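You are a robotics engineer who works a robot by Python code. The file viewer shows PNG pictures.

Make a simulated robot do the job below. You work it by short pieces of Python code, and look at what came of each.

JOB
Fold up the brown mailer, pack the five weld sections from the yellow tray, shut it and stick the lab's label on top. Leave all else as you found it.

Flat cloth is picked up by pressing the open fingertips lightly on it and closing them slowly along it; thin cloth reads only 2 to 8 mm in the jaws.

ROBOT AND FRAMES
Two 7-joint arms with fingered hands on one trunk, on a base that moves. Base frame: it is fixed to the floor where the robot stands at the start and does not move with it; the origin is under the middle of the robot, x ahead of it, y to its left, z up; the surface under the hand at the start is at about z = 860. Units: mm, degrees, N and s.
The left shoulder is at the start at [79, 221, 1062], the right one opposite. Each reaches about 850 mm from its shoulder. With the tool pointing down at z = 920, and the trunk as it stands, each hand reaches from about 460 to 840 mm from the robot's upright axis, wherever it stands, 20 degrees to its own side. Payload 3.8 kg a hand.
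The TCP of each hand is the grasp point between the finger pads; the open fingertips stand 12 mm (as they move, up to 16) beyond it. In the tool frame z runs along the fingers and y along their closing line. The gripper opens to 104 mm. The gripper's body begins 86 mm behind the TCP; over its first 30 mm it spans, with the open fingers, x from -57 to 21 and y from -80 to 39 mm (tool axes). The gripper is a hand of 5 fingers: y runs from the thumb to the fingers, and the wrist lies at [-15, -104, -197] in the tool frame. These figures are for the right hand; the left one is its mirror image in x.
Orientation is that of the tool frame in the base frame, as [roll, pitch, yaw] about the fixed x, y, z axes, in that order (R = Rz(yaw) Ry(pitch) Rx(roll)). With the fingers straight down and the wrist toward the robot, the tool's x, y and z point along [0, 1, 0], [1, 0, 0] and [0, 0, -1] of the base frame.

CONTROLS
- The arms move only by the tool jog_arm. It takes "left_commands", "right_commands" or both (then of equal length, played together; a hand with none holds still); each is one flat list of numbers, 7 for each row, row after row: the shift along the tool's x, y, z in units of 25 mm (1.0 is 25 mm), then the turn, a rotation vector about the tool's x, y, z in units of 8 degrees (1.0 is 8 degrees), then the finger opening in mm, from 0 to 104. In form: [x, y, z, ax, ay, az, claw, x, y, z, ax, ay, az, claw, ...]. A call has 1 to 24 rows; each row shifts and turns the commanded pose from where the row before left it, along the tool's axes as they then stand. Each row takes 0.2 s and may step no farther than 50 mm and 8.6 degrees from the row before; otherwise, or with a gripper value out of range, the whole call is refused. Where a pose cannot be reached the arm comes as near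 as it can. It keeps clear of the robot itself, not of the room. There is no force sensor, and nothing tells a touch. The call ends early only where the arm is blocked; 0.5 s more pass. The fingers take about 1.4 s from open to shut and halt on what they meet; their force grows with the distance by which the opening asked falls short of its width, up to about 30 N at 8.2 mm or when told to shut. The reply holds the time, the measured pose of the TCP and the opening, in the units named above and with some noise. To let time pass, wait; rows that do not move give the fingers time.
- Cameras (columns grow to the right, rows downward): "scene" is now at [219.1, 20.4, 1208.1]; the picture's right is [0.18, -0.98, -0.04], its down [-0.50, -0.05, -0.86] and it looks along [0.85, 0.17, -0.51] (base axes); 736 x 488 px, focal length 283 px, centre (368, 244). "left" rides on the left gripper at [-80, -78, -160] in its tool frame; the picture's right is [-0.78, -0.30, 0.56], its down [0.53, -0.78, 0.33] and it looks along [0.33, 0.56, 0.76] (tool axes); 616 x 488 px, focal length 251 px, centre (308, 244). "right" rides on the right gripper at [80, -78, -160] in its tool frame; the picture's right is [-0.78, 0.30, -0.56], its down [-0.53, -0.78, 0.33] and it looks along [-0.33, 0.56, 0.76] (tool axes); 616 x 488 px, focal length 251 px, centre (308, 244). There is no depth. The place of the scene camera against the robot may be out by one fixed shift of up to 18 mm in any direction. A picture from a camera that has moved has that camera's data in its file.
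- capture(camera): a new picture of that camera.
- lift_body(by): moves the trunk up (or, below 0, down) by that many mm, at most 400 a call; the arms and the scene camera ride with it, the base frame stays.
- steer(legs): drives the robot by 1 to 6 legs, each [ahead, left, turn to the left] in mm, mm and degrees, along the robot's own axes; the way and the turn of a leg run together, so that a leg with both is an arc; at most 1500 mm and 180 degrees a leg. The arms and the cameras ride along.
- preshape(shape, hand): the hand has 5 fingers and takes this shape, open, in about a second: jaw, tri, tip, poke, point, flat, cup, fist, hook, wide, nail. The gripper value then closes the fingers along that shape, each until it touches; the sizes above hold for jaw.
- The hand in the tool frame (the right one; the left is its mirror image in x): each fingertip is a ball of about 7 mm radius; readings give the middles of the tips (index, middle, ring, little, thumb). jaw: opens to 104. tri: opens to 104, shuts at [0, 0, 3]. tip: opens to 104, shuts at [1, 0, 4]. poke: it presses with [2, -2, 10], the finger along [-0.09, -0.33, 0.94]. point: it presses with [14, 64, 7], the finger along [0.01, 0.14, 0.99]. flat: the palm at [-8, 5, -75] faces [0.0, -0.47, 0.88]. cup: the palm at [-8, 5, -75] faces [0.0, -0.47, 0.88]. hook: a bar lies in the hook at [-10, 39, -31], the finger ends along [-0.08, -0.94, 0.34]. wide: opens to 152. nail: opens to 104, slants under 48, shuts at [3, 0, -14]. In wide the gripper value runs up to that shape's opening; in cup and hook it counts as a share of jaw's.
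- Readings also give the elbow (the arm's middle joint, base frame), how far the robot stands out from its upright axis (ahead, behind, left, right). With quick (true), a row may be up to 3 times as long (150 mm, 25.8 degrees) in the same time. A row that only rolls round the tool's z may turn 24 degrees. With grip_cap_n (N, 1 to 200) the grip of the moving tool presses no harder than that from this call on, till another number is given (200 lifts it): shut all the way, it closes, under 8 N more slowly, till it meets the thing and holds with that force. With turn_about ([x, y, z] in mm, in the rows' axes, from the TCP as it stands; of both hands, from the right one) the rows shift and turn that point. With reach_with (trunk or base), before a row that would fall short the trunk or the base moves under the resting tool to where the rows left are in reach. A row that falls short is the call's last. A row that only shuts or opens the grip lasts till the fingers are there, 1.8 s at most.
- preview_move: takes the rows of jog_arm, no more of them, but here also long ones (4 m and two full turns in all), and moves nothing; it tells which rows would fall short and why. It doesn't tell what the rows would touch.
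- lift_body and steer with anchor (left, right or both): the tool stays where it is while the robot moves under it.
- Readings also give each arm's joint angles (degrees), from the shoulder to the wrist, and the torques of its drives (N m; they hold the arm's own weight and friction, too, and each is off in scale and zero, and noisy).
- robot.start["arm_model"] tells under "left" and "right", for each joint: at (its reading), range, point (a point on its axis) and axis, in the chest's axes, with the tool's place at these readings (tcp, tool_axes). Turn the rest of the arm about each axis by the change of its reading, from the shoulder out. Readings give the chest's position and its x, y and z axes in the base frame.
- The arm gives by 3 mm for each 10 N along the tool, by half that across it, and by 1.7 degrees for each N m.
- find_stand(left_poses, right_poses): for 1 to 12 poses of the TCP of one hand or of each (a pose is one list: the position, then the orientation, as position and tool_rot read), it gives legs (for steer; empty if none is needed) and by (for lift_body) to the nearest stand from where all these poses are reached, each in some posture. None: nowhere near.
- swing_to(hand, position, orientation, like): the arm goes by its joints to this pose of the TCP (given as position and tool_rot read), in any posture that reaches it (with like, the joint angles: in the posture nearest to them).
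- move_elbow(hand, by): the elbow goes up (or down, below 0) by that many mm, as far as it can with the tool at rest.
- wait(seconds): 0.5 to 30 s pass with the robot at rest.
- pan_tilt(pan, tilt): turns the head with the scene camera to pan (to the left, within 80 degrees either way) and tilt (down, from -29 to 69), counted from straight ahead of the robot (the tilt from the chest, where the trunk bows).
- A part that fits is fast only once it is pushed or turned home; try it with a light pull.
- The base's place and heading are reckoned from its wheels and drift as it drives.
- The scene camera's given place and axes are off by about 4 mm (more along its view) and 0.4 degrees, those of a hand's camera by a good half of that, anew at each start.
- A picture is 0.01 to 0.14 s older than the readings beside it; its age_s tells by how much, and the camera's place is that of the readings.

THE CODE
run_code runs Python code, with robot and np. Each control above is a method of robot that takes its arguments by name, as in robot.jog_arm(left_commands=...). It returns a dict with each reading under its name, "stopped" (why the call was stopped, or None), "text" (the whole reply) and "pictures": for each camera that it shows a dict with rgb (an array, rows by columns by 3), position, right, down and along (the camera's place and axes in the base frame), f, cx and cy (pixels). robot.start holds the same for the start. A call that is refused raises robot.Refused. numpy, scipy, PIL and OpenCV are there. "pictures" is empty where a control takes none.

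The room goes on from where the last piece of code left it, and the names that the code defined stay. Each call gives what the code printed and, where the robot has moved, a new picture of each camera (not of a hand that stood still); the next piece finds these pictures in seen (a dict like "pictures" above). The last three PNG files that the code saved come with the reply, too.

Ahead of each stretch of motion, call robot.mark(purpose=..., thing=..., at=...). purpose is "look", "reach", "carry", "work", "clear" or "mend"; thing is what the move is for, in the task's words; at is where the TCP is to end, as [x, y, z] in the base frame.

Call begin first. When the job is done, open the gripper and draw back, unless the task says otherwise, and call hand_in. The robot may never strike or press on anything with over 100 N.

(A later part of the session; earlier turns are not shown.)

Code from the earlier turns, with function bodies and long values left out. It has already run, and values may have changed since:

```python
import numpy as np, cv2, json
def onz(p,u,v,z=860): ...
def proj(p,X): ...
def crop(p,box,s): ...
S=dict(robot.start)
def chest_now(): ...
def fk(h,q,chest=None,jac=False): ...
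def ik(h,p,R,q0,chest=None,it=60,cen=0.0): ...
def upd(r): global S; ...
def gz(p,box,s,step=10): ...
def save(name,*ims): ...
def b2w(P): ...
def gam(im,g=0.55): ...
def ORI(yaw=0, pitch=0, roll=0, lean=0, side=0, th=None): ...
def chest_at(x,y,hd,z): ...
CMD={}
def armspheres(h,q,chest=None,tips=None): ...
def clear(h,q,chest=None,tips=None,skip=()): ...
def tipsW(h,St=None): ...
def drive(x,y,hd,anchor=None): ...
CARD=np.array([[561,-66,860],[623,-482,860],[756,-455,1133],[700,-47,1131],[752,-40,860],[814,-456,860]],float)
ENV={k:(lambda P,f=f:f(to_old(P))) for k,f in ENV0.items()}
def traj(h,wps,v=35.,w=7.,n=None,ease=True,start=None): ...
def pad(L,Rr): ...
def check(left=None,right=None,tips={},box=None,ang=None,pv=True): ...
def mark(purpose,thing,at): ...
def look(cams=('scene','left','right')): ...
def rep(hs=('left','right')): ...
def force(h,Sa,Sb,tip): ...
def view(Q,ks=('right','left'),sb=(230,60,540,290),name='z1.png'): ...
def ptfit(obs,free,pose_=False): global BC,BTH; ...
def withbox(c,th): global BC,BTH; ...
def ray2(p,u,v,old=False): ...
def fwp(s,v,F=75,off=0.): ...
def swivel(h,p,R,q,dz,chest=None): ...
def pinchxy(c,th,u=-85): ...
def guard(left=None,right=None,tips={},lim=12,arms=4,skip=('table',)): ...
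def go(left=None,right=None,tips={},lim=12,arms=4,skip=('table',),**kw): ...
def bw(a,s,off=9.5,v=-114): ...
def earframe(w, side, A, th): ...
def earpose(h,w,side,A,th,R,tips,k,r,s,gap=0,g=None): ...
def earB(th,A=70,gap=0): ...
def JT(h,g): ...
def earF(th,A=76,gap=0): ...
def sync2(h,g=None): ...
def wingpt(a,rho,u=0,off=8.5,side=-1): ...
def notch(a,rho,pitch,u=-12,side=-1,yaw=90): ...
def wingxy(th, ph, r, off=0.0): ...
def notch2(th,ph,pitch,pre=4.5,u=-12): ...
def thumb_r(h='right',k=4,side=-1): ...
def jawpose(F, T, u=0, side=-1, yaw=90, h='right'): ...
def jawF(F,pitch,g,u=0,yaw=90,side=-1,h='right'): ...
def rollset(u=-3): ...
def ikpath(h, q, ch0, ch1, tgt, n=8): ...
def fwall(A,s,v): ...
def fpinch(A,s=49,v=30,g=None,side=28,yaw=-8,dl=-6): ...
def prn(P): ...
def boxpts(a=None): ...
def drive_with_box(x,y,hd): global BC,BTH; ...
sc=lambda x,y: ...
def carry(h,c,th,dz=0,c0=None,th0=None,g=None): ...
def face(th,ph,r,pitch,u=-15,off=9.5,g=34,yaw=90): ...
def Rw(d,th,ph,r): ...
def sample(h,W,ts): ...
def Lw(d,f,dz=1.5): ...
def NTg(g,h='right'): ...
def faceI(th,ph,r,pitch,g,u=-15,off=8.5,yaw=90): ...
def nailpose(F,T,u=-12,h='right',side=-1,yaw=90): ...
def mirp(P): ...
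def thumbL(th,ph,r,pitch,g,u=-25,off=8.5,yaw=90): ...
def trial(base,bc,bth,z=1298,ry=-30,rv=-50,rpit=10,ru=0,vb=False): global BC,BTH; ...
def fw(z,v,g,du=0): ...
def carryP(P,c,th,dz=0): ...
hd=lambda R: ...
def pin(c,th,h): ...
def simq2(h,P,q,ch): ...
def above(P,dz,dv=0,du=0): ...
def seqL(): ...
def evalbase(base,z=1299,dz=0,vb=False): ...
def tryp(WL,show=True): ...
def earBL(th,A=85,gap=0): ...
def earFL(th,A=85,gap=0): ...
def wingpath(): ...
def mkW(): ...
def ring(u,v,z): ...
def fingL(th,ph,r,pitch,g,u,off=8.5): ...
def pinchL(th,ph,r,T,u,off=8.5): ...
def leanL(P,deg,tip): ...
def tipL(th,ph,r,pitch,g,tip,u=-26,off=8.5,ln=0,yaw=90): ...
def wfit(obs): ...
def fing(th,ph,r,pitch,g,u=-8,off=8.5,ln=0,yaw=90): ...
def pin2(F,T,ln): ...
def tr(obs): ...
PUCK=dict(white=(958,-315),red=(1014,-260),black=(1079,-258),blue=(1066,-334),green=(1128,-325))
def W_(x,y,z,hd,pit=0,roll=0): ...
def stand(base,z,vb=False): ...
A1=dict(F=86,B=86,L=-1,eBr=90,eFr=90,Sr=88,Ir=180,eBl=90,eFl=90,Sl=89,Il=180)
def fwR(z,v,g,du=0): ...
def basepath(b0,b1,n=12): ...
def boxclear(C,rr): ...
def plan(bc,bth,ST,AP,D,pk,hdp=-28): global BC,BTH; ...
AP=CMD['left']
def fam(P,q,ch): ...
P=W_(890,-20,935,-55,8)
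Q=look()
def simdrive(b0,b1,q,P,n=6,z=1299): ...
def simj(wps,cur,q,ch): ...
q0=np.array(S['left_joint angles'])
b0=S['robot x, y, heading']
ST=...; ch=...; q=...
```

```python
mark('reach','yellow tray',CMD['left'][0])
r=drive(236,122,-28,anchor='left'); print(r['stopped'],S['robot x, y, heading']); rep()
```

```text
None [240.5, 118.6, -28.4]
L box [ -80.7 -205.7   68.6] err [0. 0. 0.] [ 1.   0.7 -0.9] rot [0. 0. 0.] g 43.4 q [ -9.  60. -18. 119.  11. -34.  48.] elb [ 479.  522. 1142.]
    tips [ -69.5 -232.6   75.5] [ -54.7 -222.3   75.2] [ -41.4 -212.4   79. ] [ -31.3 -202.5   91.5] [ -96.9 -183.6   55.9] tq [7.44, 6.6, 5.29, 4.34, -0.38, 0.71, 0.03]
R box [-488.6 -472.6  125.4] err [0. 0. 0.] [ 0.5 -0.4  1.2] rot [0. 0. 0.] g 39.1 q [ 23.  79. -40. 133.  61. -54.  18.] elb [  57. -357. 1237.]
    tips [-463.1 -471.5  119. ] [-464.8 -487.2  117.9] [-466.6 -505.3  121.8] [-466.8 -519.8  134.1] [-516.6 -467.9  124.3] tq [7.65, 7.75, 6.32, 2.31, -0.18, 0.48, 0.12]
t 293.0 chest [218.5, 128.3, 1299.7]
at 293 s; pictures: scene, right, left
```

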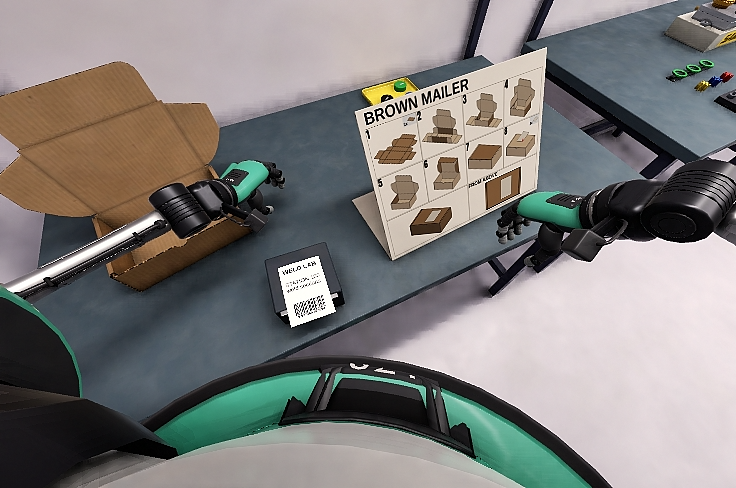

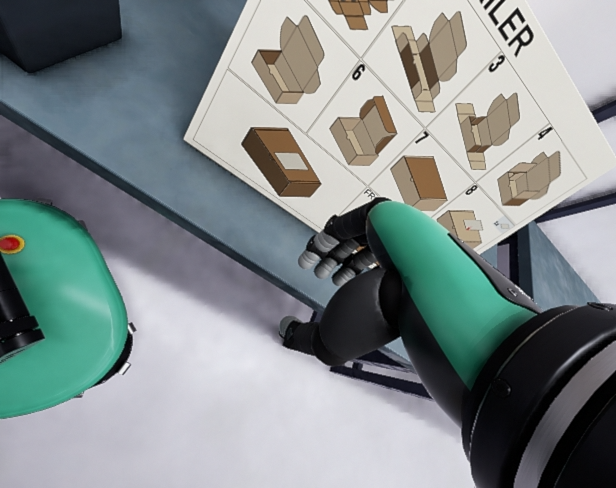

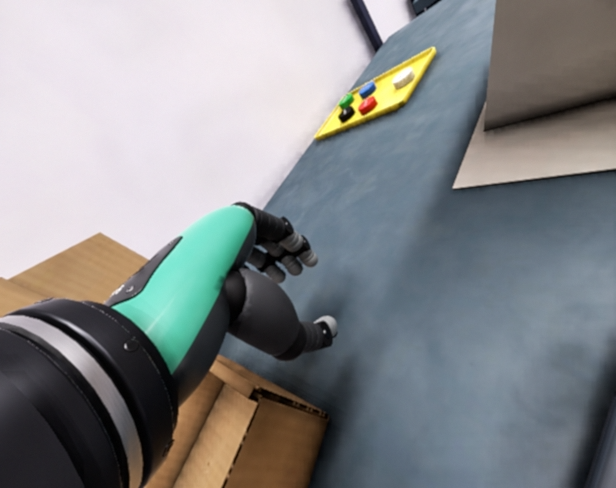

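```python
QD1=dict(seen)
p=seen['scene']
print('table edge',[onz(p,*uv,861.5).round() for uv in [(300,350),(400,297),(500,246)]])
V=W_(895,-30,935,-59,11); V=(V[0],V[1],44.)
P=traj('left',[V],v=34)
check(left=P,box=True)
mark('reach','yellow tray',V[0])
r=go(left=P)
save('a.png',crop(QD1['scene'],(350,40,560,270),4))
```

```text
table edge [array([456., 168., 862.]), array([485., -43., 862.]), array([ 516., -297.,  862.])]
left 8 rows; ikerr 0.0 margin [ 63.  57.  95.  27.  98.  76. 128.] q end [ 50.  34. -52.  66.  66. -39. -14.] elbow [ 607.  332. 1146.]
    {'table': (51, 'thumb', 0), 'printer': (101, 'thumb', 0), 'label': (103, 'cam', 0), 'card': (73, 'cam', 6), 'wall': (159, 'upper', 0)}
    arms apart (326, 'upper', 'upper', 0)
    box left {}
    preview: every row is in reach | left fingertips at the last pose, as now bent (base frame): [[905.0, -59.0, 936.0], [919.0, -50.0, 936.0], [934.0, -41.0, 940.0], [947.0, -33.0, 952.0], [880.0, -6.0, 925.0]]
L box [  -4.  -397.5   72.2] err [-1.  -1.8 -1.8] [ 0.5 -0.7 -0.7] rot [ 0.2 -0.3  0. ] g 43.4 q [ 49.  33. -50.  66.  64. -40. -15.] elb [ 602.  327. 1141.]
    tips [  -3.  -427.4   74.5] [  14.5 -423.    74.2] [  30.6 -419.1   78.1] [  44.  -415.4   90.8] [ -11.6 -369.5   64. ] tq [15.91, 2.01, 5.82, 4.57, 0.1, 0.97, 0.08]
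R box [-488.4 -472.6  125.2] err [ 0.  -0.2 -0.2] [ 1.  -0.1  1.1] rot [0. 0. 0.] g 39.1 q [ 23.  78. -40. 133.  61. -54.  18.] elb [  57. -357. 1237.]
    tips [-462.8 -471.4  118.9] [-464.6 -487.2  117.7] [-466.4 -505.2  121.6] [-466.5 -519.8  134. ] [-516.3 -467.9  124.2] tq [7.49, 8.4, 6.46, 2.13, -0.06, 0.59, 0.08]
t 295.0 chest [218.5, 127.9, 1299.7]
at 295 s; pictures: scene, left, a.png
```

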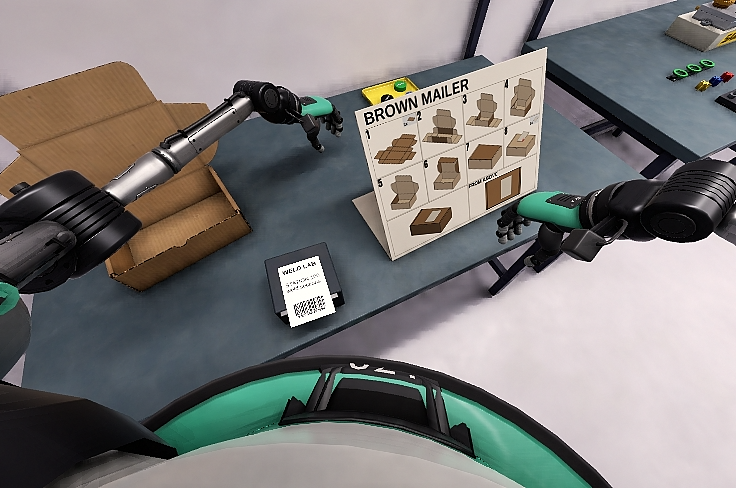

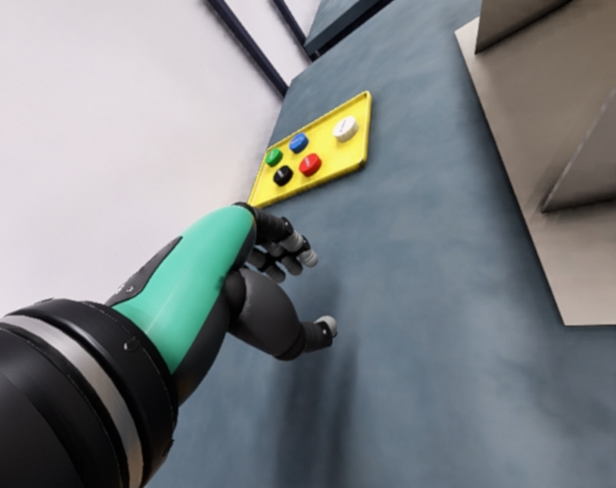

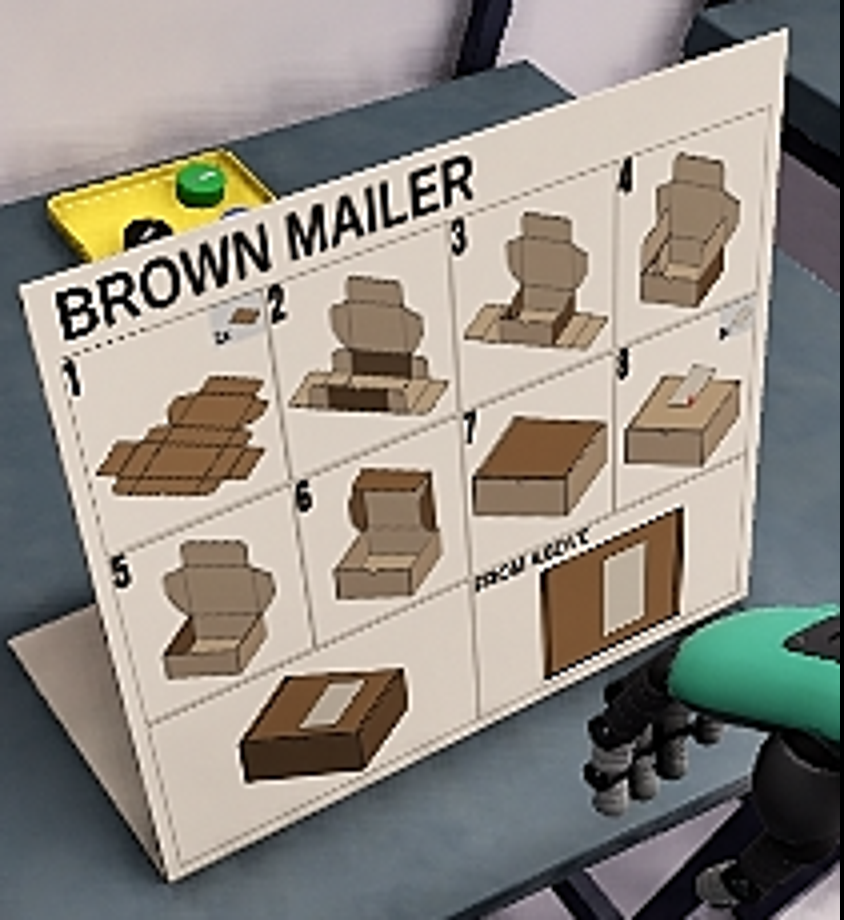

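```python
QD2=dict(seen)
save('a.png',gz(QD2['left'],(235,80,390,220),7,10))
save('b.png',gz(QD2['scene'],(260,220,540,370),4,20))
```

```text
at 295 s; pictures: a.png, b.png
```

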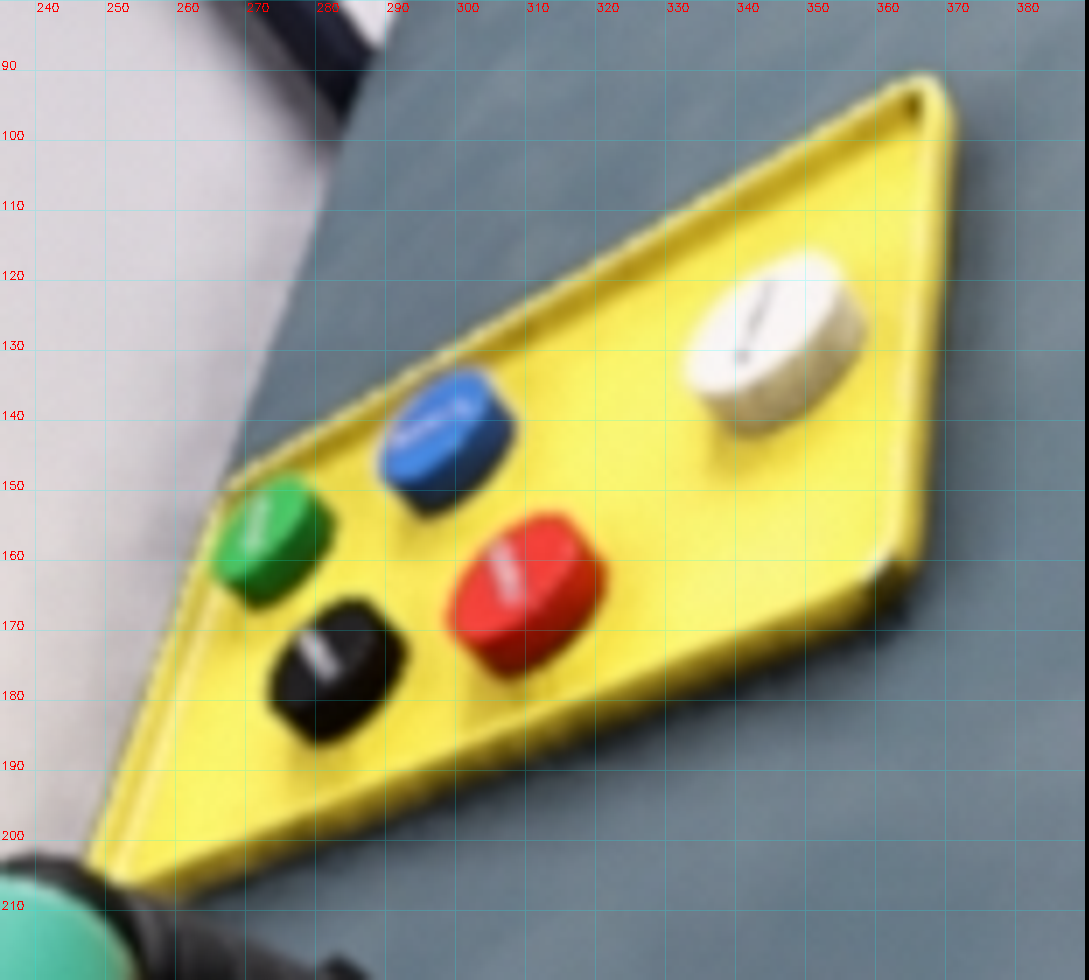

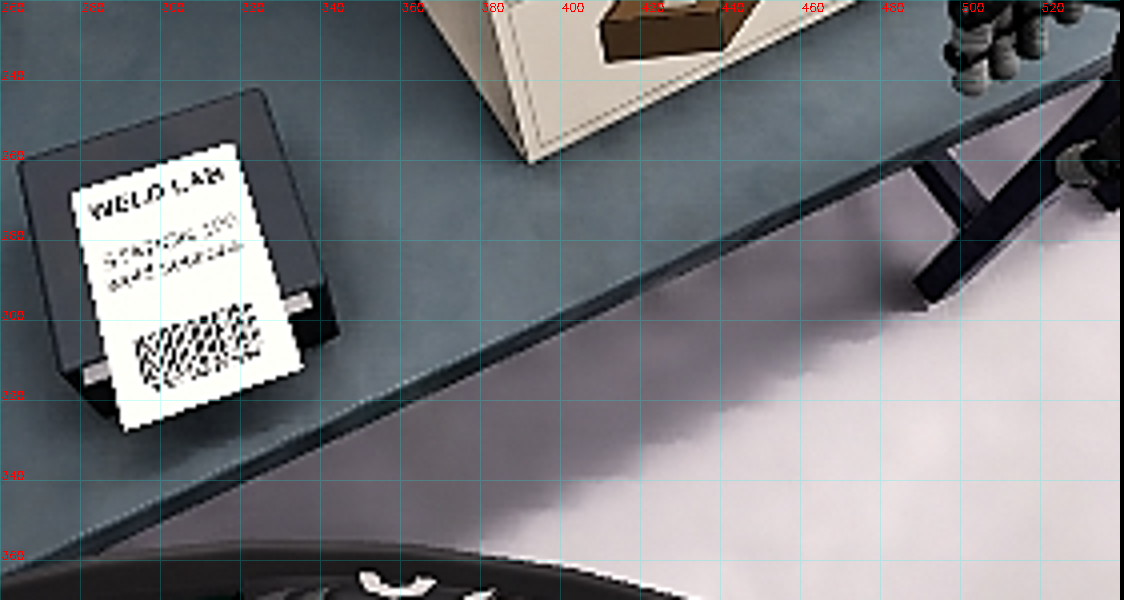

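```python
p=QD2['scene']
E=np.array([onz(p,*uv,861.5) for uv in [(270,357.5),(360,315.5),(440,278),(520,241)]]); print(E.round(), (E[:,0]-(477.5-.096*E[:,1])).round(1))
print('card foot',onz(p,392.7,260.3,861.5).round())
l=QD2['left']
for z in (872,875,878):
    print(z,[onz(l,*uv,z).round()[:2].tolist() for uv in [(365,161),(368.5,90.5),(267,149),(246,208)]])
PX=dict(white=(344,126),red=(307.5,162.5),black=(281,174),blue=(297.5,140.5),green=(272,155.5))
for z in (876,880,884):
    print(z,{k:onz(l,*uv,z).round()[:2].tolist() for k,uv in PX.items()})
save('a.png',gz(QD1['left'],(305,40,445,150),7,10))
```

```text
[[ 462.  221.  862.]
 [ 477.   44.  862.]
 [ 494. -137.  862.]
 [ 511. -347.  862.]] [5.6 4.1 3.  0.6]
card foot [566. -62. 862.]
872 [[913.0, -230.0], [934.0, -394.0], [1178.0, -377.0], [1162.0, -212.0]]
875 [[911.0, -226.0], [931.0, -388.0], [1172.0, -372.0], [1156.0, -209.0]]
878 [[909.0, -222.0], [929.0, -382.0], [1166.0, -366.0], [1150.0, -206.0]]
876 {'white': [963.0, -321.0], 'red': [1021.0, -268.0], 'black': [1083.0, -266.0], 'blue': [1071.0, -345.0], 'green': [1139.0, -336.0]}
880 {'white': [959.0, -314.0], 'red': [1016.0, -262.0], 'black': [1077.0, -260.0], 'blue': [1065.0, -337.0], 'green': [1131.0, -329.0]}
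884 {'white': [955.0, -308.0], 'red': [1011.0, -257.0], 'black': [1070.0, -254.0], 'blue': [1059.0, -330.0], 'green': [1124.0, -322.0]}
at 295 s; pictures: a.png
```

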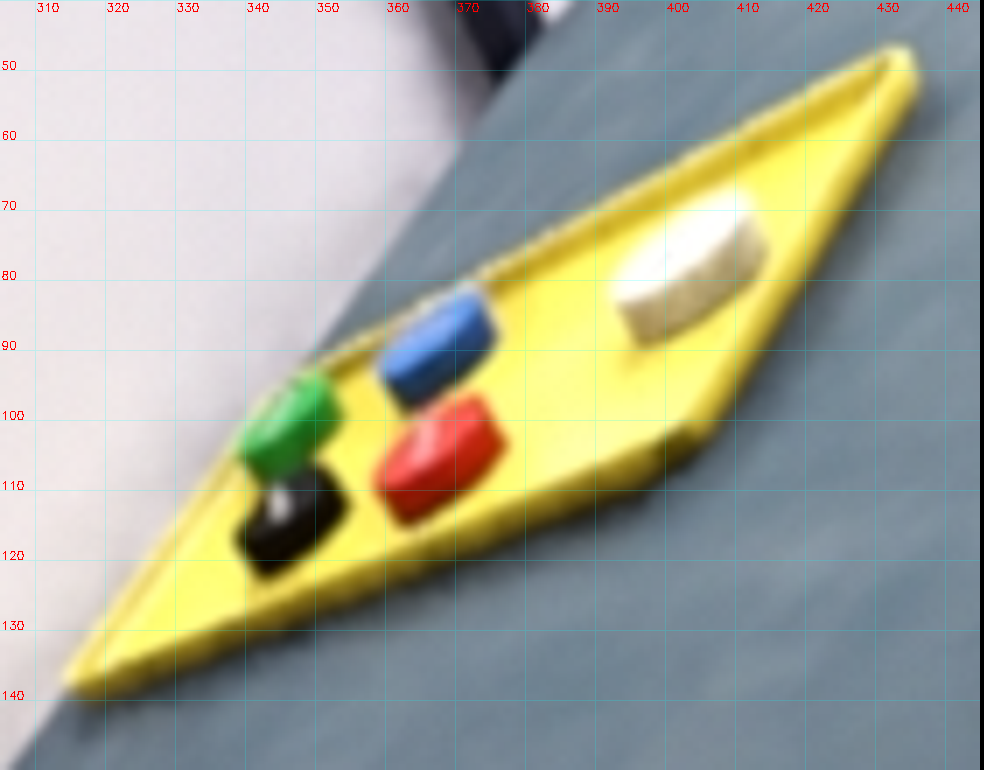

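```python
l1=QD1['left']
for nm,a,b in [('white',(402,75.3),(344,126)),('red',(366,104),(307.5,162.5)),('blue',(365.7,88),(297.5,140.5)),('NL',(405,100.5),(365,161)),('NR',(434,46.5),(368.5,90.5))]:
    print(nm,*[np.round(x,1) for x in tr([(l1,a),(l,b)])])
ST=(272,32,-46)
q,ch=simdrive(S['robot x, y, heading'],ST,np.array(S['left_joint angles']),CMD['left'],3)
mark('reach','yellow tray',CMD['left'][0])
r=drive(*ST,anchor='left'); print(r['stopped'],S['robot x, y, heading']); rep()
```

```text
white [ 961.8 -317.6  877. ] [[ 0.4 -0.8]
 [-0.3  0.9]]
red [1026.9 -272.5  871.8] [[ 0.5 -0.6]
 [-0.4  0.8]]
blue [1066.6 -336.4  878.7] [[ 0.6 -1. ]
 [-0.5  1.2]]
NL [ 917.4 -237.   866.2] [[-0.1  0.1]
 [ 0.1 -0.1]]
NR [ 932.4 -387.8  873.6] [[ 0.4 -0.9]
 [-0.2  1. ]]
   [254.  91. -34.] edge 214 [ 40.  48. -46.  80.  64. -38.  -7.] 0 [ 627.  349. 1147.] L {'card': 73, 'printer': 177} 104 R {'card': 175, 'printer': 348, 'label': 364}
   [264.  62. -40.] edge 206 [ 29.  64. -42.  91.  66. -32.  -0.] 0 [ 647.  359. 1178.] L {'card': 73, 'printer': 182} 104 R {'card': 207, 'printer': 399, 'label': 401}
   [272.  32. -46.] edge 202 [ 15.  82. -39. 100.  69. -19.   9.] 0 [ 671.  349. 1244.] L {'card': 73, 'printer': 182} 104 R {'card': 242, 'printer': 436, 'label': 438}
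None [268.5, 28.0, -46.7]
L box [  -6.3 -405.3   71.9] err [0. 0. 0.] [-0.5 -0.3  0.8] rot [0. 0. 0.] g 43.4 q [ 15.  82. -41. 100.  71. -18.   8.] elb [ 677.  343. 1250.]
    tips [  -5.6 -435.2   74.2] [  11.9 -431.    73.7] [  28.1 -427.3   77.5] [  41.7 -423.8   90.1] [ -13.6 -377.2   63.7] tq [8.89, 10.75, 6.67, 0.43, 0.06, 0.82, 0.01]
R box [-614.7 -579.3  124.6] err [0. 0. 0.] [-1.3 -0.3  2. ] rot [0. 0. 0.] g 39.1 q [ 23.  79. -40. 133.  61. -54.  18.] elb [ -47. -367. 1235.]
    tips [-590.1 -586.2  118.2] [-596.6 -600.6  117.1] [-604.  -617.2  121. ] [-608.6 -631.   133.4] [-639.9 -566.2  123.5] tq [7.68, 7.92, 6.43, 2.27, -0.12, 0.59, 0.11]
t 298.0 chest [253.7, 44.1, 1299.7]
at 298 s; pictures: scene, right, left
```

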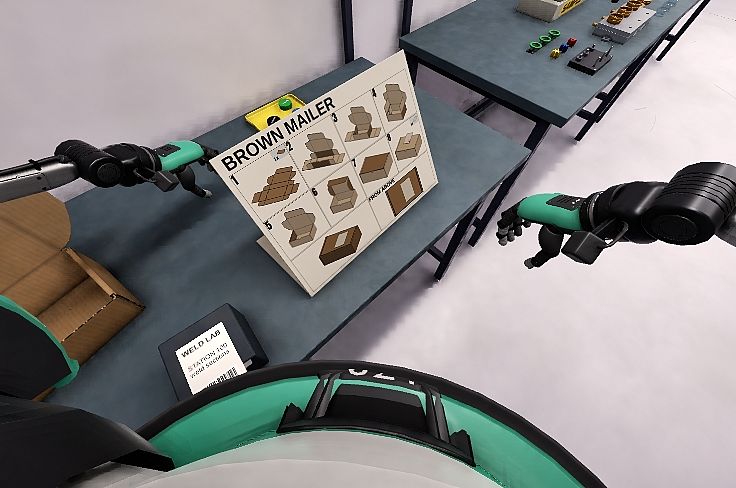

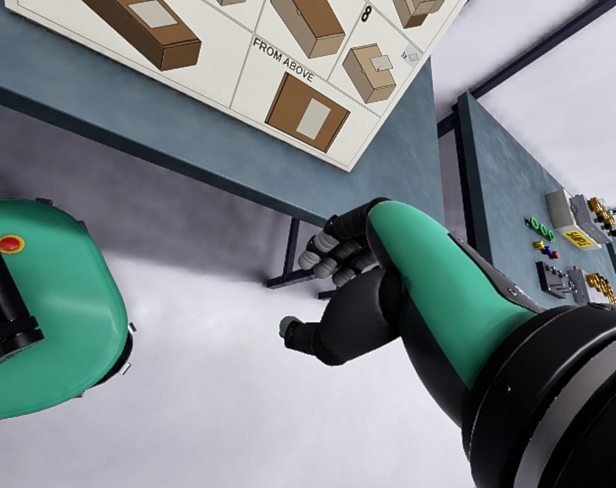

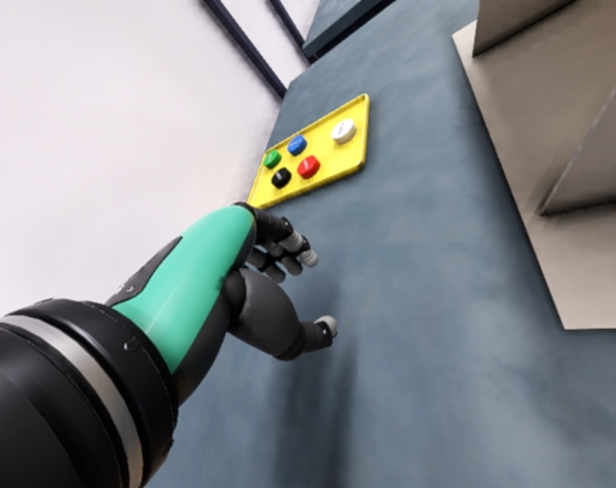

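```python
QD3=dict(seen); QC=seen['right']
l=QD2['left']; print(l['position'].round())
# rim height from the left wall's top and foot
for top,bot in [((320,180.3),(321.5,186)),((340,171.5),(341.5,177.5)),((290,192.8),(291.5,198))]:
    B=onz(l,*bot,861.5); best=min(((np.linalg.norm(proj(l,onz(l,*top,z)[None])[0]-top)+abs((onz(l,*top,z)-B)@np.array([-.1,1,0])),z) for z in np.arange(862,890,.5)))
    print(B.round(),best)
q0=np.array(S['left_joint angles'])
D=(-90,290)
for z in (1299,1250,1200):
  ch=chest_at(268.5,28,-46.7,z); print('chest',z,ch[0].round())
  q=ik('left',*CMD['left'][:2],q0,ch)[0]; q=swivel('left',*CMD['left'][:2],q,-110,ch); print('  start',q.round(),fk('left',q,ch)[2][3].round())
  L=[('pinch',W_(948,-227,872,-82,9)),('pend',W_(948+D[0],-227+D[1],872,-72,6)),('up',W_(880,50,930,-45,5))]
  for k,pl in (('green',(-10,60)),('white',(-10,-70))):
      v=PUCK[k]; L+=[(k,W_(v[0]+D[0],v[1]+D[1],874,-28-(20 if k=='white' else 0))),('mid',W_(820,170,975,-10)),('over',W_(*b2w((*pl,110)),5)),('pl',W_(*b2w((*pl,14)),5)),('over',W_(*b2w((*pl,110)),5)),('mid',W_(820,170,975,-10))]
  simj(L,CMD['left'],q,ch)
```

```text
[ 770.   19. 1075.]
[ 990. -220.  862.] (np.float64(0.11467415027104857), np.float64(872.5))
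[ 955. -225.  862.] (np.float64(0.26826730294221174), np.float64(872.5))
[1050. -214.  862.] (np.float64(0.045655818909161136), np.float64(872.5))
chest 1299 [ 250.   48. 1299.]
  start [ -7.  56.   3.  98.  64. -41. -12.] [ 618.  333. 1132.]
   pinch [ 57.  22. -23.  18.  78. -50. -72.] 0 [ 676.   59. 1167.] (24, 'fore') 118 (114, 'Dr')
   pend [-31.  61.  14.  95.  94. -37. -47.] 0 [ 594.  382. 1168.] (52, 'fore') 119 (51, 'Dr')
   up [-38.  64.  22. 109.  54. -38.  15.] 0 [ 598.  392. 1191.] (91, 'cam') 131 (57, 'Dr')
   green [ 35.  45. -25.  54.  43. -46.  12.] 0 [ 680.  200. 1134.] (90, 'cam') 147 (85, 'Dr')
   mid [-60.  45.  49. 132.  36. -62.  47.] 0 [ 490.  438. 1189.] (94, 'cam') 148 (34, 'Dr')
   over [-65.  11.  70. 123.  56. -55.  12.] 0 [ 325.  412. 1176.] (133, 'cam') 151 (22, 'Ir')
   pl [-58.  10.  58. 113.  47. -45.   8.] 0 [ 332.  394. 1140.] (322, 'upper') 144 (2, 'bottom')
   over [-65.  11.  70. 123.  56. -55.  12.] 0 [ 325.  412. 1176.] (322, 'upper') 155 (13, 'Il')
   mid [-47.  35.  45. 132.  34. -69.  36.] 0 [ 467.  410. 1132.] (118, 'cam') 151 (22, 'Ir')
   white [ -5.  55.  -7.  99.  45. -47.  14.] 0 [ 619.  326. 1128.] (52, 'cam') 143 (51, 'Dr')
   mid [-52.  39.  47. 132.  35. -66.  40.] 0 [ 476.  424. 1156.] (52, 'cam') 149 (48, 'Sr')
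   over [-60.  24.  58. 132.  36. -64.  39.] 0 [ 392.  426. 1162.] (129, 'cam') 152 (21, 'Sr')
   pl [-55.  22.  43. 121.  24. -52.  40.] 0 [ 391.  409. 1134.] (206, 'cam') 121 (2, 'bottom')
   over [-61.  24.  58. 132.  36. -64.  39.] 0 [ 393.  427. 1164.] (206, 'cam') 133 (18, 'bottom')
   mid [-53.  40.  47. 132.  35. -66.  41.] 0 [ 477.  425. 1158.] (118, 'cam') 152 (21, 'Sr')
chest 1250 [ 259.   38. 1250.]
  start [ 126.   92. -145.  106.   76.  -21.    8.] [ 674.  346. 1232.]
   pinch [  79.   43. -103.   48.  142.  -32.  -63.] 0 [ 731.  122. 1182.] (70, 'cam') 189 (114, 'Dr')
   pend [  90.  101. -119.  103.  123.  -22.  -54.] 0 [ 638.  383. 1235.] (99, 'fore') 128 (51, 'Dr')
   up [  82.  104. -102.  116.   60.  -28.   31.] 0 [ 629.  391. 1250.] (91, 'cam') 131 (57, 'Dr')
   green [  81.   65. -103.   66.   72.  -32.   36.] 0 [ 730.  228. 1207.] (90, 'cam') 179 (85, 'Dr')
   mid [  84.  129. -100.  137.   48.  -51.   62.] 0 [ 518.  444. 1269.] (94, 'cam') 160 (34, 'Dr')
   over [  30.  146. -102.  126.  -43.  -12.  171.] 14 [ 512.  365. 1448.] (133, 'cam') 151 (22, 'Ir')
   pl [  38.  131. -113.  119.  -45.  -21.  169.] 3 [ 548.  400. 1384.] (290, 'upper') 144 (2, 'bottom')
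   over [  30.  146. -102.  126.  -42.  -12.  171.] 14 [ 512.  365. 1448.] (290, 'upper') 155 (13, 'Il')
   mid [  2. 145. -55. 137.   2. -21. 149.] 13 [ 600.  272. 1471.] (118, 'cam') 151 (22, 'Ir')
   white [-42. 129.  -6. 108.  -6. -13. 133.] 0 [ 717.  210. 1351.] (52, 'cam') 159 (51, 'Dr')
   mid [  3. 144. -55. 137.   4. -21. 146.] 0 [ 599.  277. 1470.] (52, 'cam') 159 (48, 'Sr')
   over [ 16. 146. -78. 137.  -3. -21. 150.] 0 [ 558.  318. 1469.] (129, 'cam') 152 (21, 'Sr')
   pl [ 16. 124. -83. 128.  -8. -33. 149.] 0 [ 617.  355. 1386.] (206, 'cam') 121 (2, 'bottom')
   over [ 16. 146. -78. 137.  -3. -21. 150.] 0 [ 558.  319. 1468.] (206, 'cam') 133 (18, 'bottom')
   mid [  3. 144. -55. 137.   4. -21. 146.] 0 [ 599.  278. 1470.] (118, 'cam') 152 (21, 'Sr')
chest 1200 [ 269.   28. 1200.]
  start [ 143.  103. -145.  112.   76.  -37.    2.] [ 655.  361. 1144.]
   pinch [  95.   50. -115.   61.  142.  -30.  -55.] 0 [ 749.  142. 1176.] (70, 'cam') 189 (112, 'Dr')
   pend [ 117.  114. -127.  110.  102.  -38.  -40.] 0 [ 601.  401. 1146.] (109, 'f0') 128 (51, 'Dr')
   up [ 112.  113. -116.  121.   67.  -43.   17.] 0 [ 602.  403. 1159.] (91, 'cam') 131 (57, 'Dr')
   green [ 107.   69. -125.   76.   76.  -33.   38.] 0 [ 736.  239. 1200.] (90, 'cam') 179 (82, 'Dr')
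   mid [ 116.  138. -105.  140.   55.  -71.   42.] 0 [ 489.  433. 1124.] (94, 'cam') 160 (34, 'Dr')
   over [-65. 146. -89. 126. 119.  87.  66.] 54 [ 740.  123. 1265.] (133, 'cam') 145 (6, 'Ir')
   pl [-65. 140. -72. 123. 130.  75.  55.] 4 [ 745.  150. 1251.] (147, 'upper') 144 (2, 'bottom')
   over [-65. 146. -89. 126. 119.  87.  66.] 6 [ 740.  123. 1265.] (148, 'upper') 155 (13, 'Il')
   mid [ 21. 146. -67. 136. 163.  11. -23.] 52 [ 561.  311. 1418.] (145, 'upper') 156 (-7, 'eBr')
   white [-26. 138. -17. 115. 157.  11. -24.] 16 [ 700.  189. 1355.] (52, 'cam') 159 (41, 'Dr')
   mid [ 21. 146. -67. 136. 163.  11. -23.] 23 [ 561.  311. 1418.] (52, 'cam') 159 (36, 'Sr')
   over [ 16. 146. -77. 135. 163.  18. -14.] 55 [ 573.  300. 1420.] (157, 'cam') 152 (-7, 'Ir')
   pl [ 11. 138. -80. 134. 163.  28. -16.] 42 [ 609.  308. 1391.] (201, 'cam') 121 (2, 'bottom')
   over [ 14. 146. -76. 135. 163.  18. -13.] 56 [ 578.  294. 1421.] (201, 'cam') 133 (2, 'Ir')
   mid [ 21. 146. -67. 136. 163.  11. -23.] 54 [ 561.  311. 1418.] (147, 'cam') 155 (-7, 'Ir')
at 298 s; pictures: none, as the robot has not moved
```

```python
ch=chest_now()
for dz in (0,-50,-80,-110):
    q=swivel('left',*CMD['left'][:2],q0,dz,ch) if dz else q0
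    print(dz,q.round(),fk('left',q,ch)[2][3].round())
    simj([('pre',W_(948,-227,900,-79,14)),('pinch',W_(948,-227,873,-79,14)),('pend',W_(948-90,-227+290,873,-70,14))],CMD['left'],q,ch)
l=QD3['left']
print([onz(l,*uv,861.5).round() for uv in [(452,35),(565,329),(540,214),(473,54)]])
```

```text
0 [ 15.  82. -41. 100.  71. -18.   8.] [ 675.  338. 1249.]
   pre [ 49.  35. -40.  44.  94. -42. -57.] 0 [ 689.  127. 1146.] (69, 'cam') 158 (114, 'Dr')
   pinch [ 49.  31. -39.  36.  96. -42. -65.] 0 [ 682.  108. 1142.] (59, 'fore') 154 (174, 'Sr')
   pend [-46.  72.  14.  95. 136. -19. -77.] 0 [ 616.  390. 1222.] (81, 'fore') 112 (53, 'Dr')
-50 [ -7.  71.  -9.  99.  70. -28.  -2.] [ 651.  345. 1196.]
   pre [ 46.  31. -29.  44.  84. -46. -58.] 0 [ 679.  119. 1134.] (65, 'fore') 136 (114, 'Dr')
   pinch [ 47.  28. -27.  36.  86. -45. -65.] 0 [ 675.  102. 1133.] (55, 'fore') 145 (172, 'Sr')
   pend [-38.  60.  17.  95. 111. -29. -62.] 0 [ 583.  392. 1174.] (77, 'fore') 112 (53, 'Dr')
-80 [ -9.  64.  -2.  99.  67. -34.  -7.] [ 635.  342. 1165.]
   pre [ 45.  30. -26.  44.  81. -47. -58.] 0 [ 677.  117. 1131.] (63, 'fore') 129 (114, 'Dr')
   pinch [ 47.  27. -25.  36.  83. -45. -65.] 0 [ 673.  100. 1131.] (54, 'fore') 142 (172, 'F')
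   pend [-36.  56.  18.  95. 105. -32. -60.] 0 [ 574.  389. 1160.] (75, 'fore') 112 (53, 'Dr')
-110 [ -9.  56.   3.  99.  64. -40. -11.] [ 620.  334. 1136.]
   pre [ 44.  29. -22.  44.  78. -48. -58.] 0 [ 674.  114. 1127.] (61, 'fore') 120 (114, 'Dr')
   pinch [ 46.  26. -21.  36.  80. -46. -66.] 0 [ 671.   98. 1129.] (52, 'fore') 139 (172, 'F')
   pend [-33.  52.  20.  95. 100. -36. -58.] 0 [ 562.  384. 1142.] (73, 'fore') 107 (53, 'Dr')
[array([ 811., -453.,  862.]), array([756., -43., 862.]), array([ 757., -127.,  862.]), array([ 789., -379.,  862.])]
at 298 s; pictures: none, as the robot has not moved
```

```python
pre=W_(948,-227,898,-79,14); pre=(pre[0],pre[1],26.)
mark('reach','yellow tray',pre[0])
upd(robot.pan_tilt(pan=52,tilt=42))
r=upd(robot.move_elbow(hand='left',by=-100)); print(r['stopped']); rep(('left',))
P=traj('left',[(np.array([935,-170,915.]),ORI(0,13,th=-74),32.),pre],v=32)
check(left=P)
r=go(left=P)
print(S['left_position'],S['left_tool_rot'])
```

```text
None
L box [  -5.5 -404.3   71.5] err [ 0.1  1.2 -0.2] [0.9 0.5 0.2] rot [0. 0. 0.] g 43.4 q [ -9.  61.  -0. 100.  66. -36.  -8.] elb [ 633.  346. 1154.]
    tips [  -4.8 -434.2   73.8] [  12.7 -430.    73.3] [  28.9 -426.3   77.1] [  42.5 -422.8   89.7] [ -12.8 -376.2   63.3] tq [8.23, 10.29, 6.45, 3.43, 0.03, 1.04, 0.12]
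t 301.1 chest [255.1, 44.9, 1299.1]
left 8 rows; ikerr 0.0 margin [ 62.  53. 123.  42.  84.  68. 114.] q end [ 45.  30. -24.  44.  80. -47. -58.] elbow [ 676.  117. 1128.]
    {'table': (21, 'thumb', 7), 'printer': (128, 'upper', 4), 'label': (137, 'upper', 4), 'card': (64, 'fore', 7), 'wall': (353, 'upper', 0)}
    arms apart (326, 'upper', 'upper', 0)
    preview: every row is in reach | left fingertips at the last pose, as now bent (base frame): [[948.0, -256.0, 901.0], [965.0, -253.0, 902.0], [981.0, -250.0, 906.0], [996.0, -246.0, 918.0], [943.0, -199.0, 888.0]]
L box [  -9.7 -599.5   37.7] err [-1.5  1.1  1.3] [-0.4  0.3  1.1] rot [-0.1 -0.2  0.1] g 25.6 q [ 44.  30. -23.  45.  78. -47. -58.] elb [ 675.  117. 1126.]
    tips [ -17.9 -619.2   39.1] [  -0.7 -620.8   38.6] [  15.1 -622.4   43. ] [  29.9 -622.3   54.9] [  -8.  -581.    30.2] tq [15.8, 4.72, 3.14, 5.58, 0.49, 0.64, 0.06]
R box [-613.8 -578.6  125. ] err [0.  0.5 1.1] [0.5 0.6 1.8] rot [-0.1 -0.   0.1] g 39.1 q [ 23.  79. -40. 133.  61. -54.  18.] elb [ -47. -367. 1235.]
    tips [-589.2 -585.4  118.7] [-595.7 -599.9  117.6] [-603.  -616.5  121.5] [-607.6 -630.2  133.9] [-639.  -565.5  123.9] tq [7.47, 8.28, 6.47, 2.15, -0.05, 0.58, 0.07]
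t 303.1 chest [255.1, 44.8, 1299.2]
[946.3, -226.4, 899.3] [165.9, -0.2, 11.1]
at 303 s; pictures: scene, left
```

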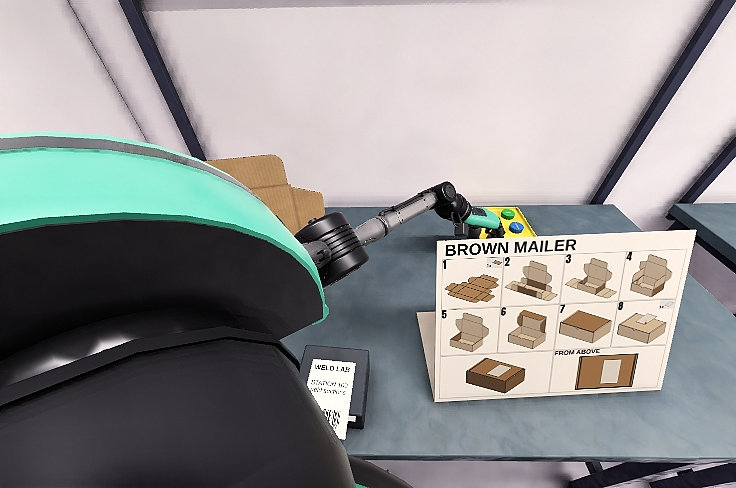

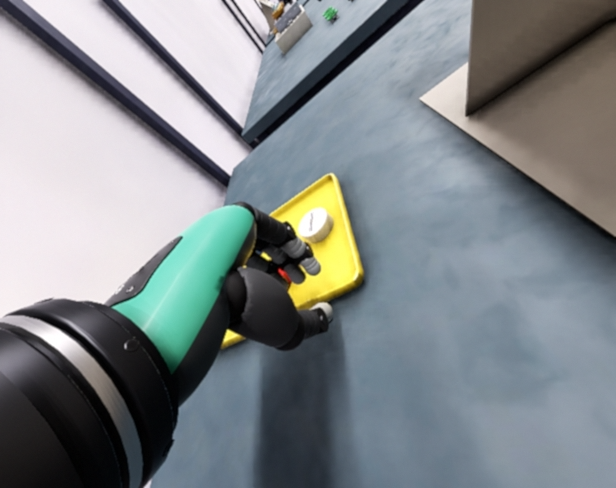

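```python
QD4=dict(seen); l=QD4['left']
save('a.png',gz(l,(215,160,385,360),5,10))
```

```text
at 303 s; pictures: a.png
```

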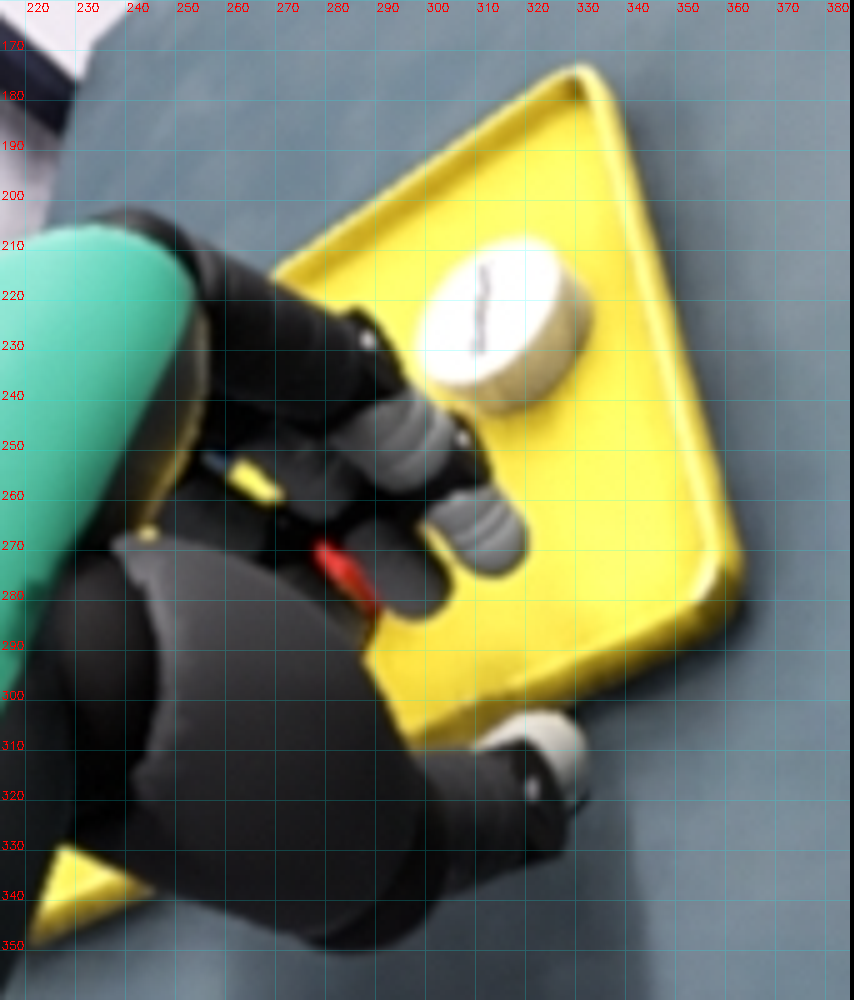

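```python
print('rim top',[onz(l,*uv,872.5).round(1) for uv in [(350,282.5),(325,294),(300,306),(240,337),(222,345)]])
print('rim foot',[onz(l,*uv,861.5).round(1) for uv in [(355,289),(335,299.5),(244,339),(222,349)]])
print('near rim',[onz(l,*uv,872.5).round(1) for uv in [(359,262),(337,185)]],'right rim',[onz(l,*uv,872.5).round(1) for uv in [(325,174.5),(270,214)]])
print('white',tr([(l,(312.5,222)),(QD3['left'],(342.2,128.3))]), onz(l,312.5,222,879))
for uv in [(298.3,228),(327,216),(305,236.5),(320,207.5)]: print(onz(l,*uv,879).round(1))
print(tipsW('left').round(1), proj(l,tipsW('left')).round(1))
print('card base',onz(l,419,98,862).round())
```

```text
rim top [array([ 927. , -237.5,  872.5]), array([ 952.1, -235.5,  872.5]), array([ 979.9, -232.8,  872.5]), array([1059.5, -222.6,  872.5]), array([1088.2, -220.4,  872.5])]
rim foot [array([ 928.7, -237. ,  861.5]), array([ 949.2, -233.9,  861.5]), array([1066.6, -225.2,  861.5]), array([1103.1, -221.9,  861.5])]
near rim [array([ 916.3, -253.4,  872.5]), array([ 927.8, -368.9,  872.5])] right rim [array([ 942.9, -403.4,  872.5]), array([1039.4, -393.8,  872.5])]
white (array([ 960.8, -324.5,  877.4]), [array([-0.3,  0.2]), array([ 0.2, -0.1])]) [ 959.3 -322.6  879. ]
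[ 979.4 -325.5  879. ]
[ 940.4 -319.7  879. ]
[ 969.6 -307.2  879. ]
[ 948.6 -338.7  879. ]
[[ 944.  -247.6  900.7]
 [ 961.  -244.2  900.2]
 [ 976.6 -241.3  904.6]
 [ 990.8 -237.   916.5]
 [ 942.7 -208.1  891.7]] [[312.5 264.1]
 [296.7 275. ]
 [279.1 281.9]
 [256.5 286.1]
 [322.1 313.3]]
card base [ 812. -452.  862.]
at 303 s; pictures: none, as the robot has not moved
```

```python
Rp=ORI(0,13,th=-80)
PIN=np.array([947,-236,872.3])
mark('reach','yellow tray',PIN)
S0=dict(S)
P=[(np.array([947,-232,891.]),Rp,24.),(np.array([947,-236,881.]),Rp,22.),(np.array([947,-236,875.]),Rp,20.),(np.array([947,-236,873.5]),Rp,12.),(PIN,Rp,0.),(PIN,Rp,0.),(PIN,Rp,0.)]
r=go(left=P,grip_cap_n=15)
print(S['left_position'],S['left_tool_rot'],tipsW('left').round(1))
save('a.png',gz(seen['left'],(215,160,385,360),5,10))
```

```text
L box [ -11.6 -608.7   13.8] err [0.9 0.3 2.6] [ 0.6 -0.7  3.3] rot [-0.3 -0.3 -0.1] g 0.6 q [ 49.  25. -23.  32.  80. -47. -67.] elb [ 673.   86. 1135.]
    tips [ -19.5 -615.3   11.6] [  -2.  -619.6   11.9] [  15.1 -622.8   16.5] [  30.9 -615.4   26.8] [ -10.8 -603.3   10.1] tq [14.94, 3.2, 1.8, 4.57, 0.32, 0.35, 0.01]
R box [-614.1 -578.5  125.1] err [-0.3  0.9  1.2] [0.1 0.3 1.8] rot [-0.1 -0.   0.1] g 39.1 q [ 23.  79. -40. 133.  61. -54.  18.] elb [ -47. -367. 1235.]
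    tips [-589.5 -585.4  118.8] [-596.  -599.8  117.6] [-603.3 -616.4  121.6] [-607.9 -630.2  134. ] [-639.3 -565.4  124. ] tq [7.71, 8.17, 6.37, 2.36, -0.14, 0.55, 0.12]
t 304.9 chest [254.6, 45.2, 1299.2]
[947.8, -235.4, 874.9] [166.7, -0.3, 9.9] [[ 942.1 -243.9  872.7]
 [ 960.1 -243.1  873. ]
 [ 977.3 -241.3  877.6]
 [ 990.4 -229.7  888. ]
 [ 947.  -230.   871.2]]
at 305 s; pictures: scene, left, a.png
```

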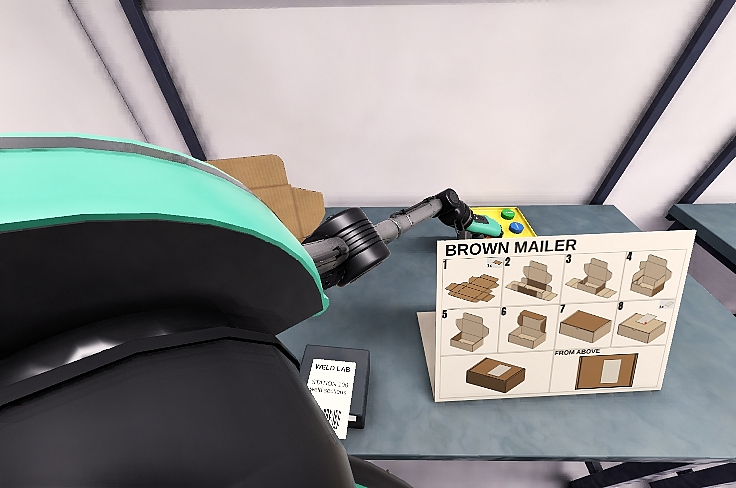

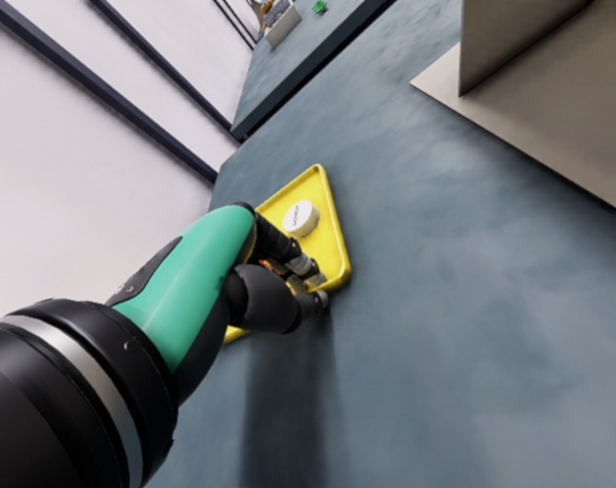

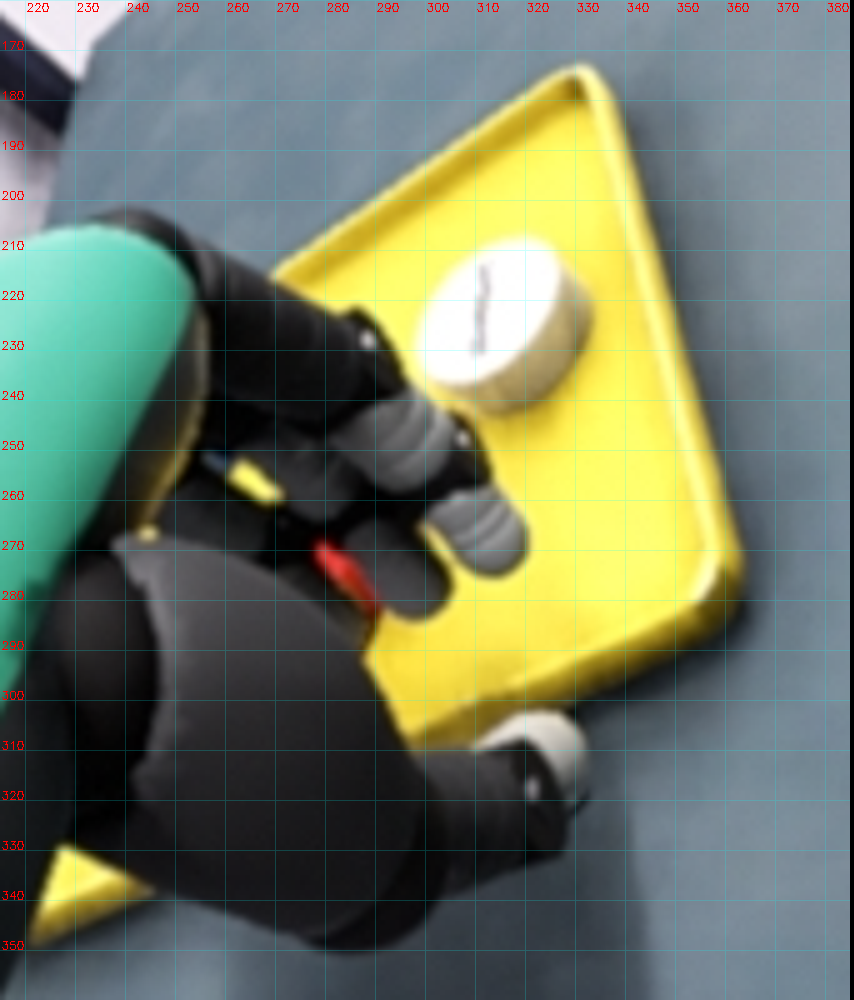

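```python
QD5=dict(seen); l=QD5['left']
im=gz(l,(270,230,365,325),10,10)
for t in proj(l,tipsW('left')): cv2.circle(im,(int((t[0]-270)*10),int((t[1]-230)*10)),4,(255,0,255),-1)
save('a.png',gam(im,.7))
print(force('left',S,S0,np.zeros(3))[0].round(1))
print('rim',[onz(l,*uv,872.5).round(1) for uv in [(346,278),(240,330),(319,164)]])
```

```text
[1.1 1.3 3.7]
rim [array([ 918.9, -234. ,  872.5]), array([1030.3, -225.3,  872.5]), array([ 932.3, -392.9,  872.5])]
at 305 s; pictures: a.png
```

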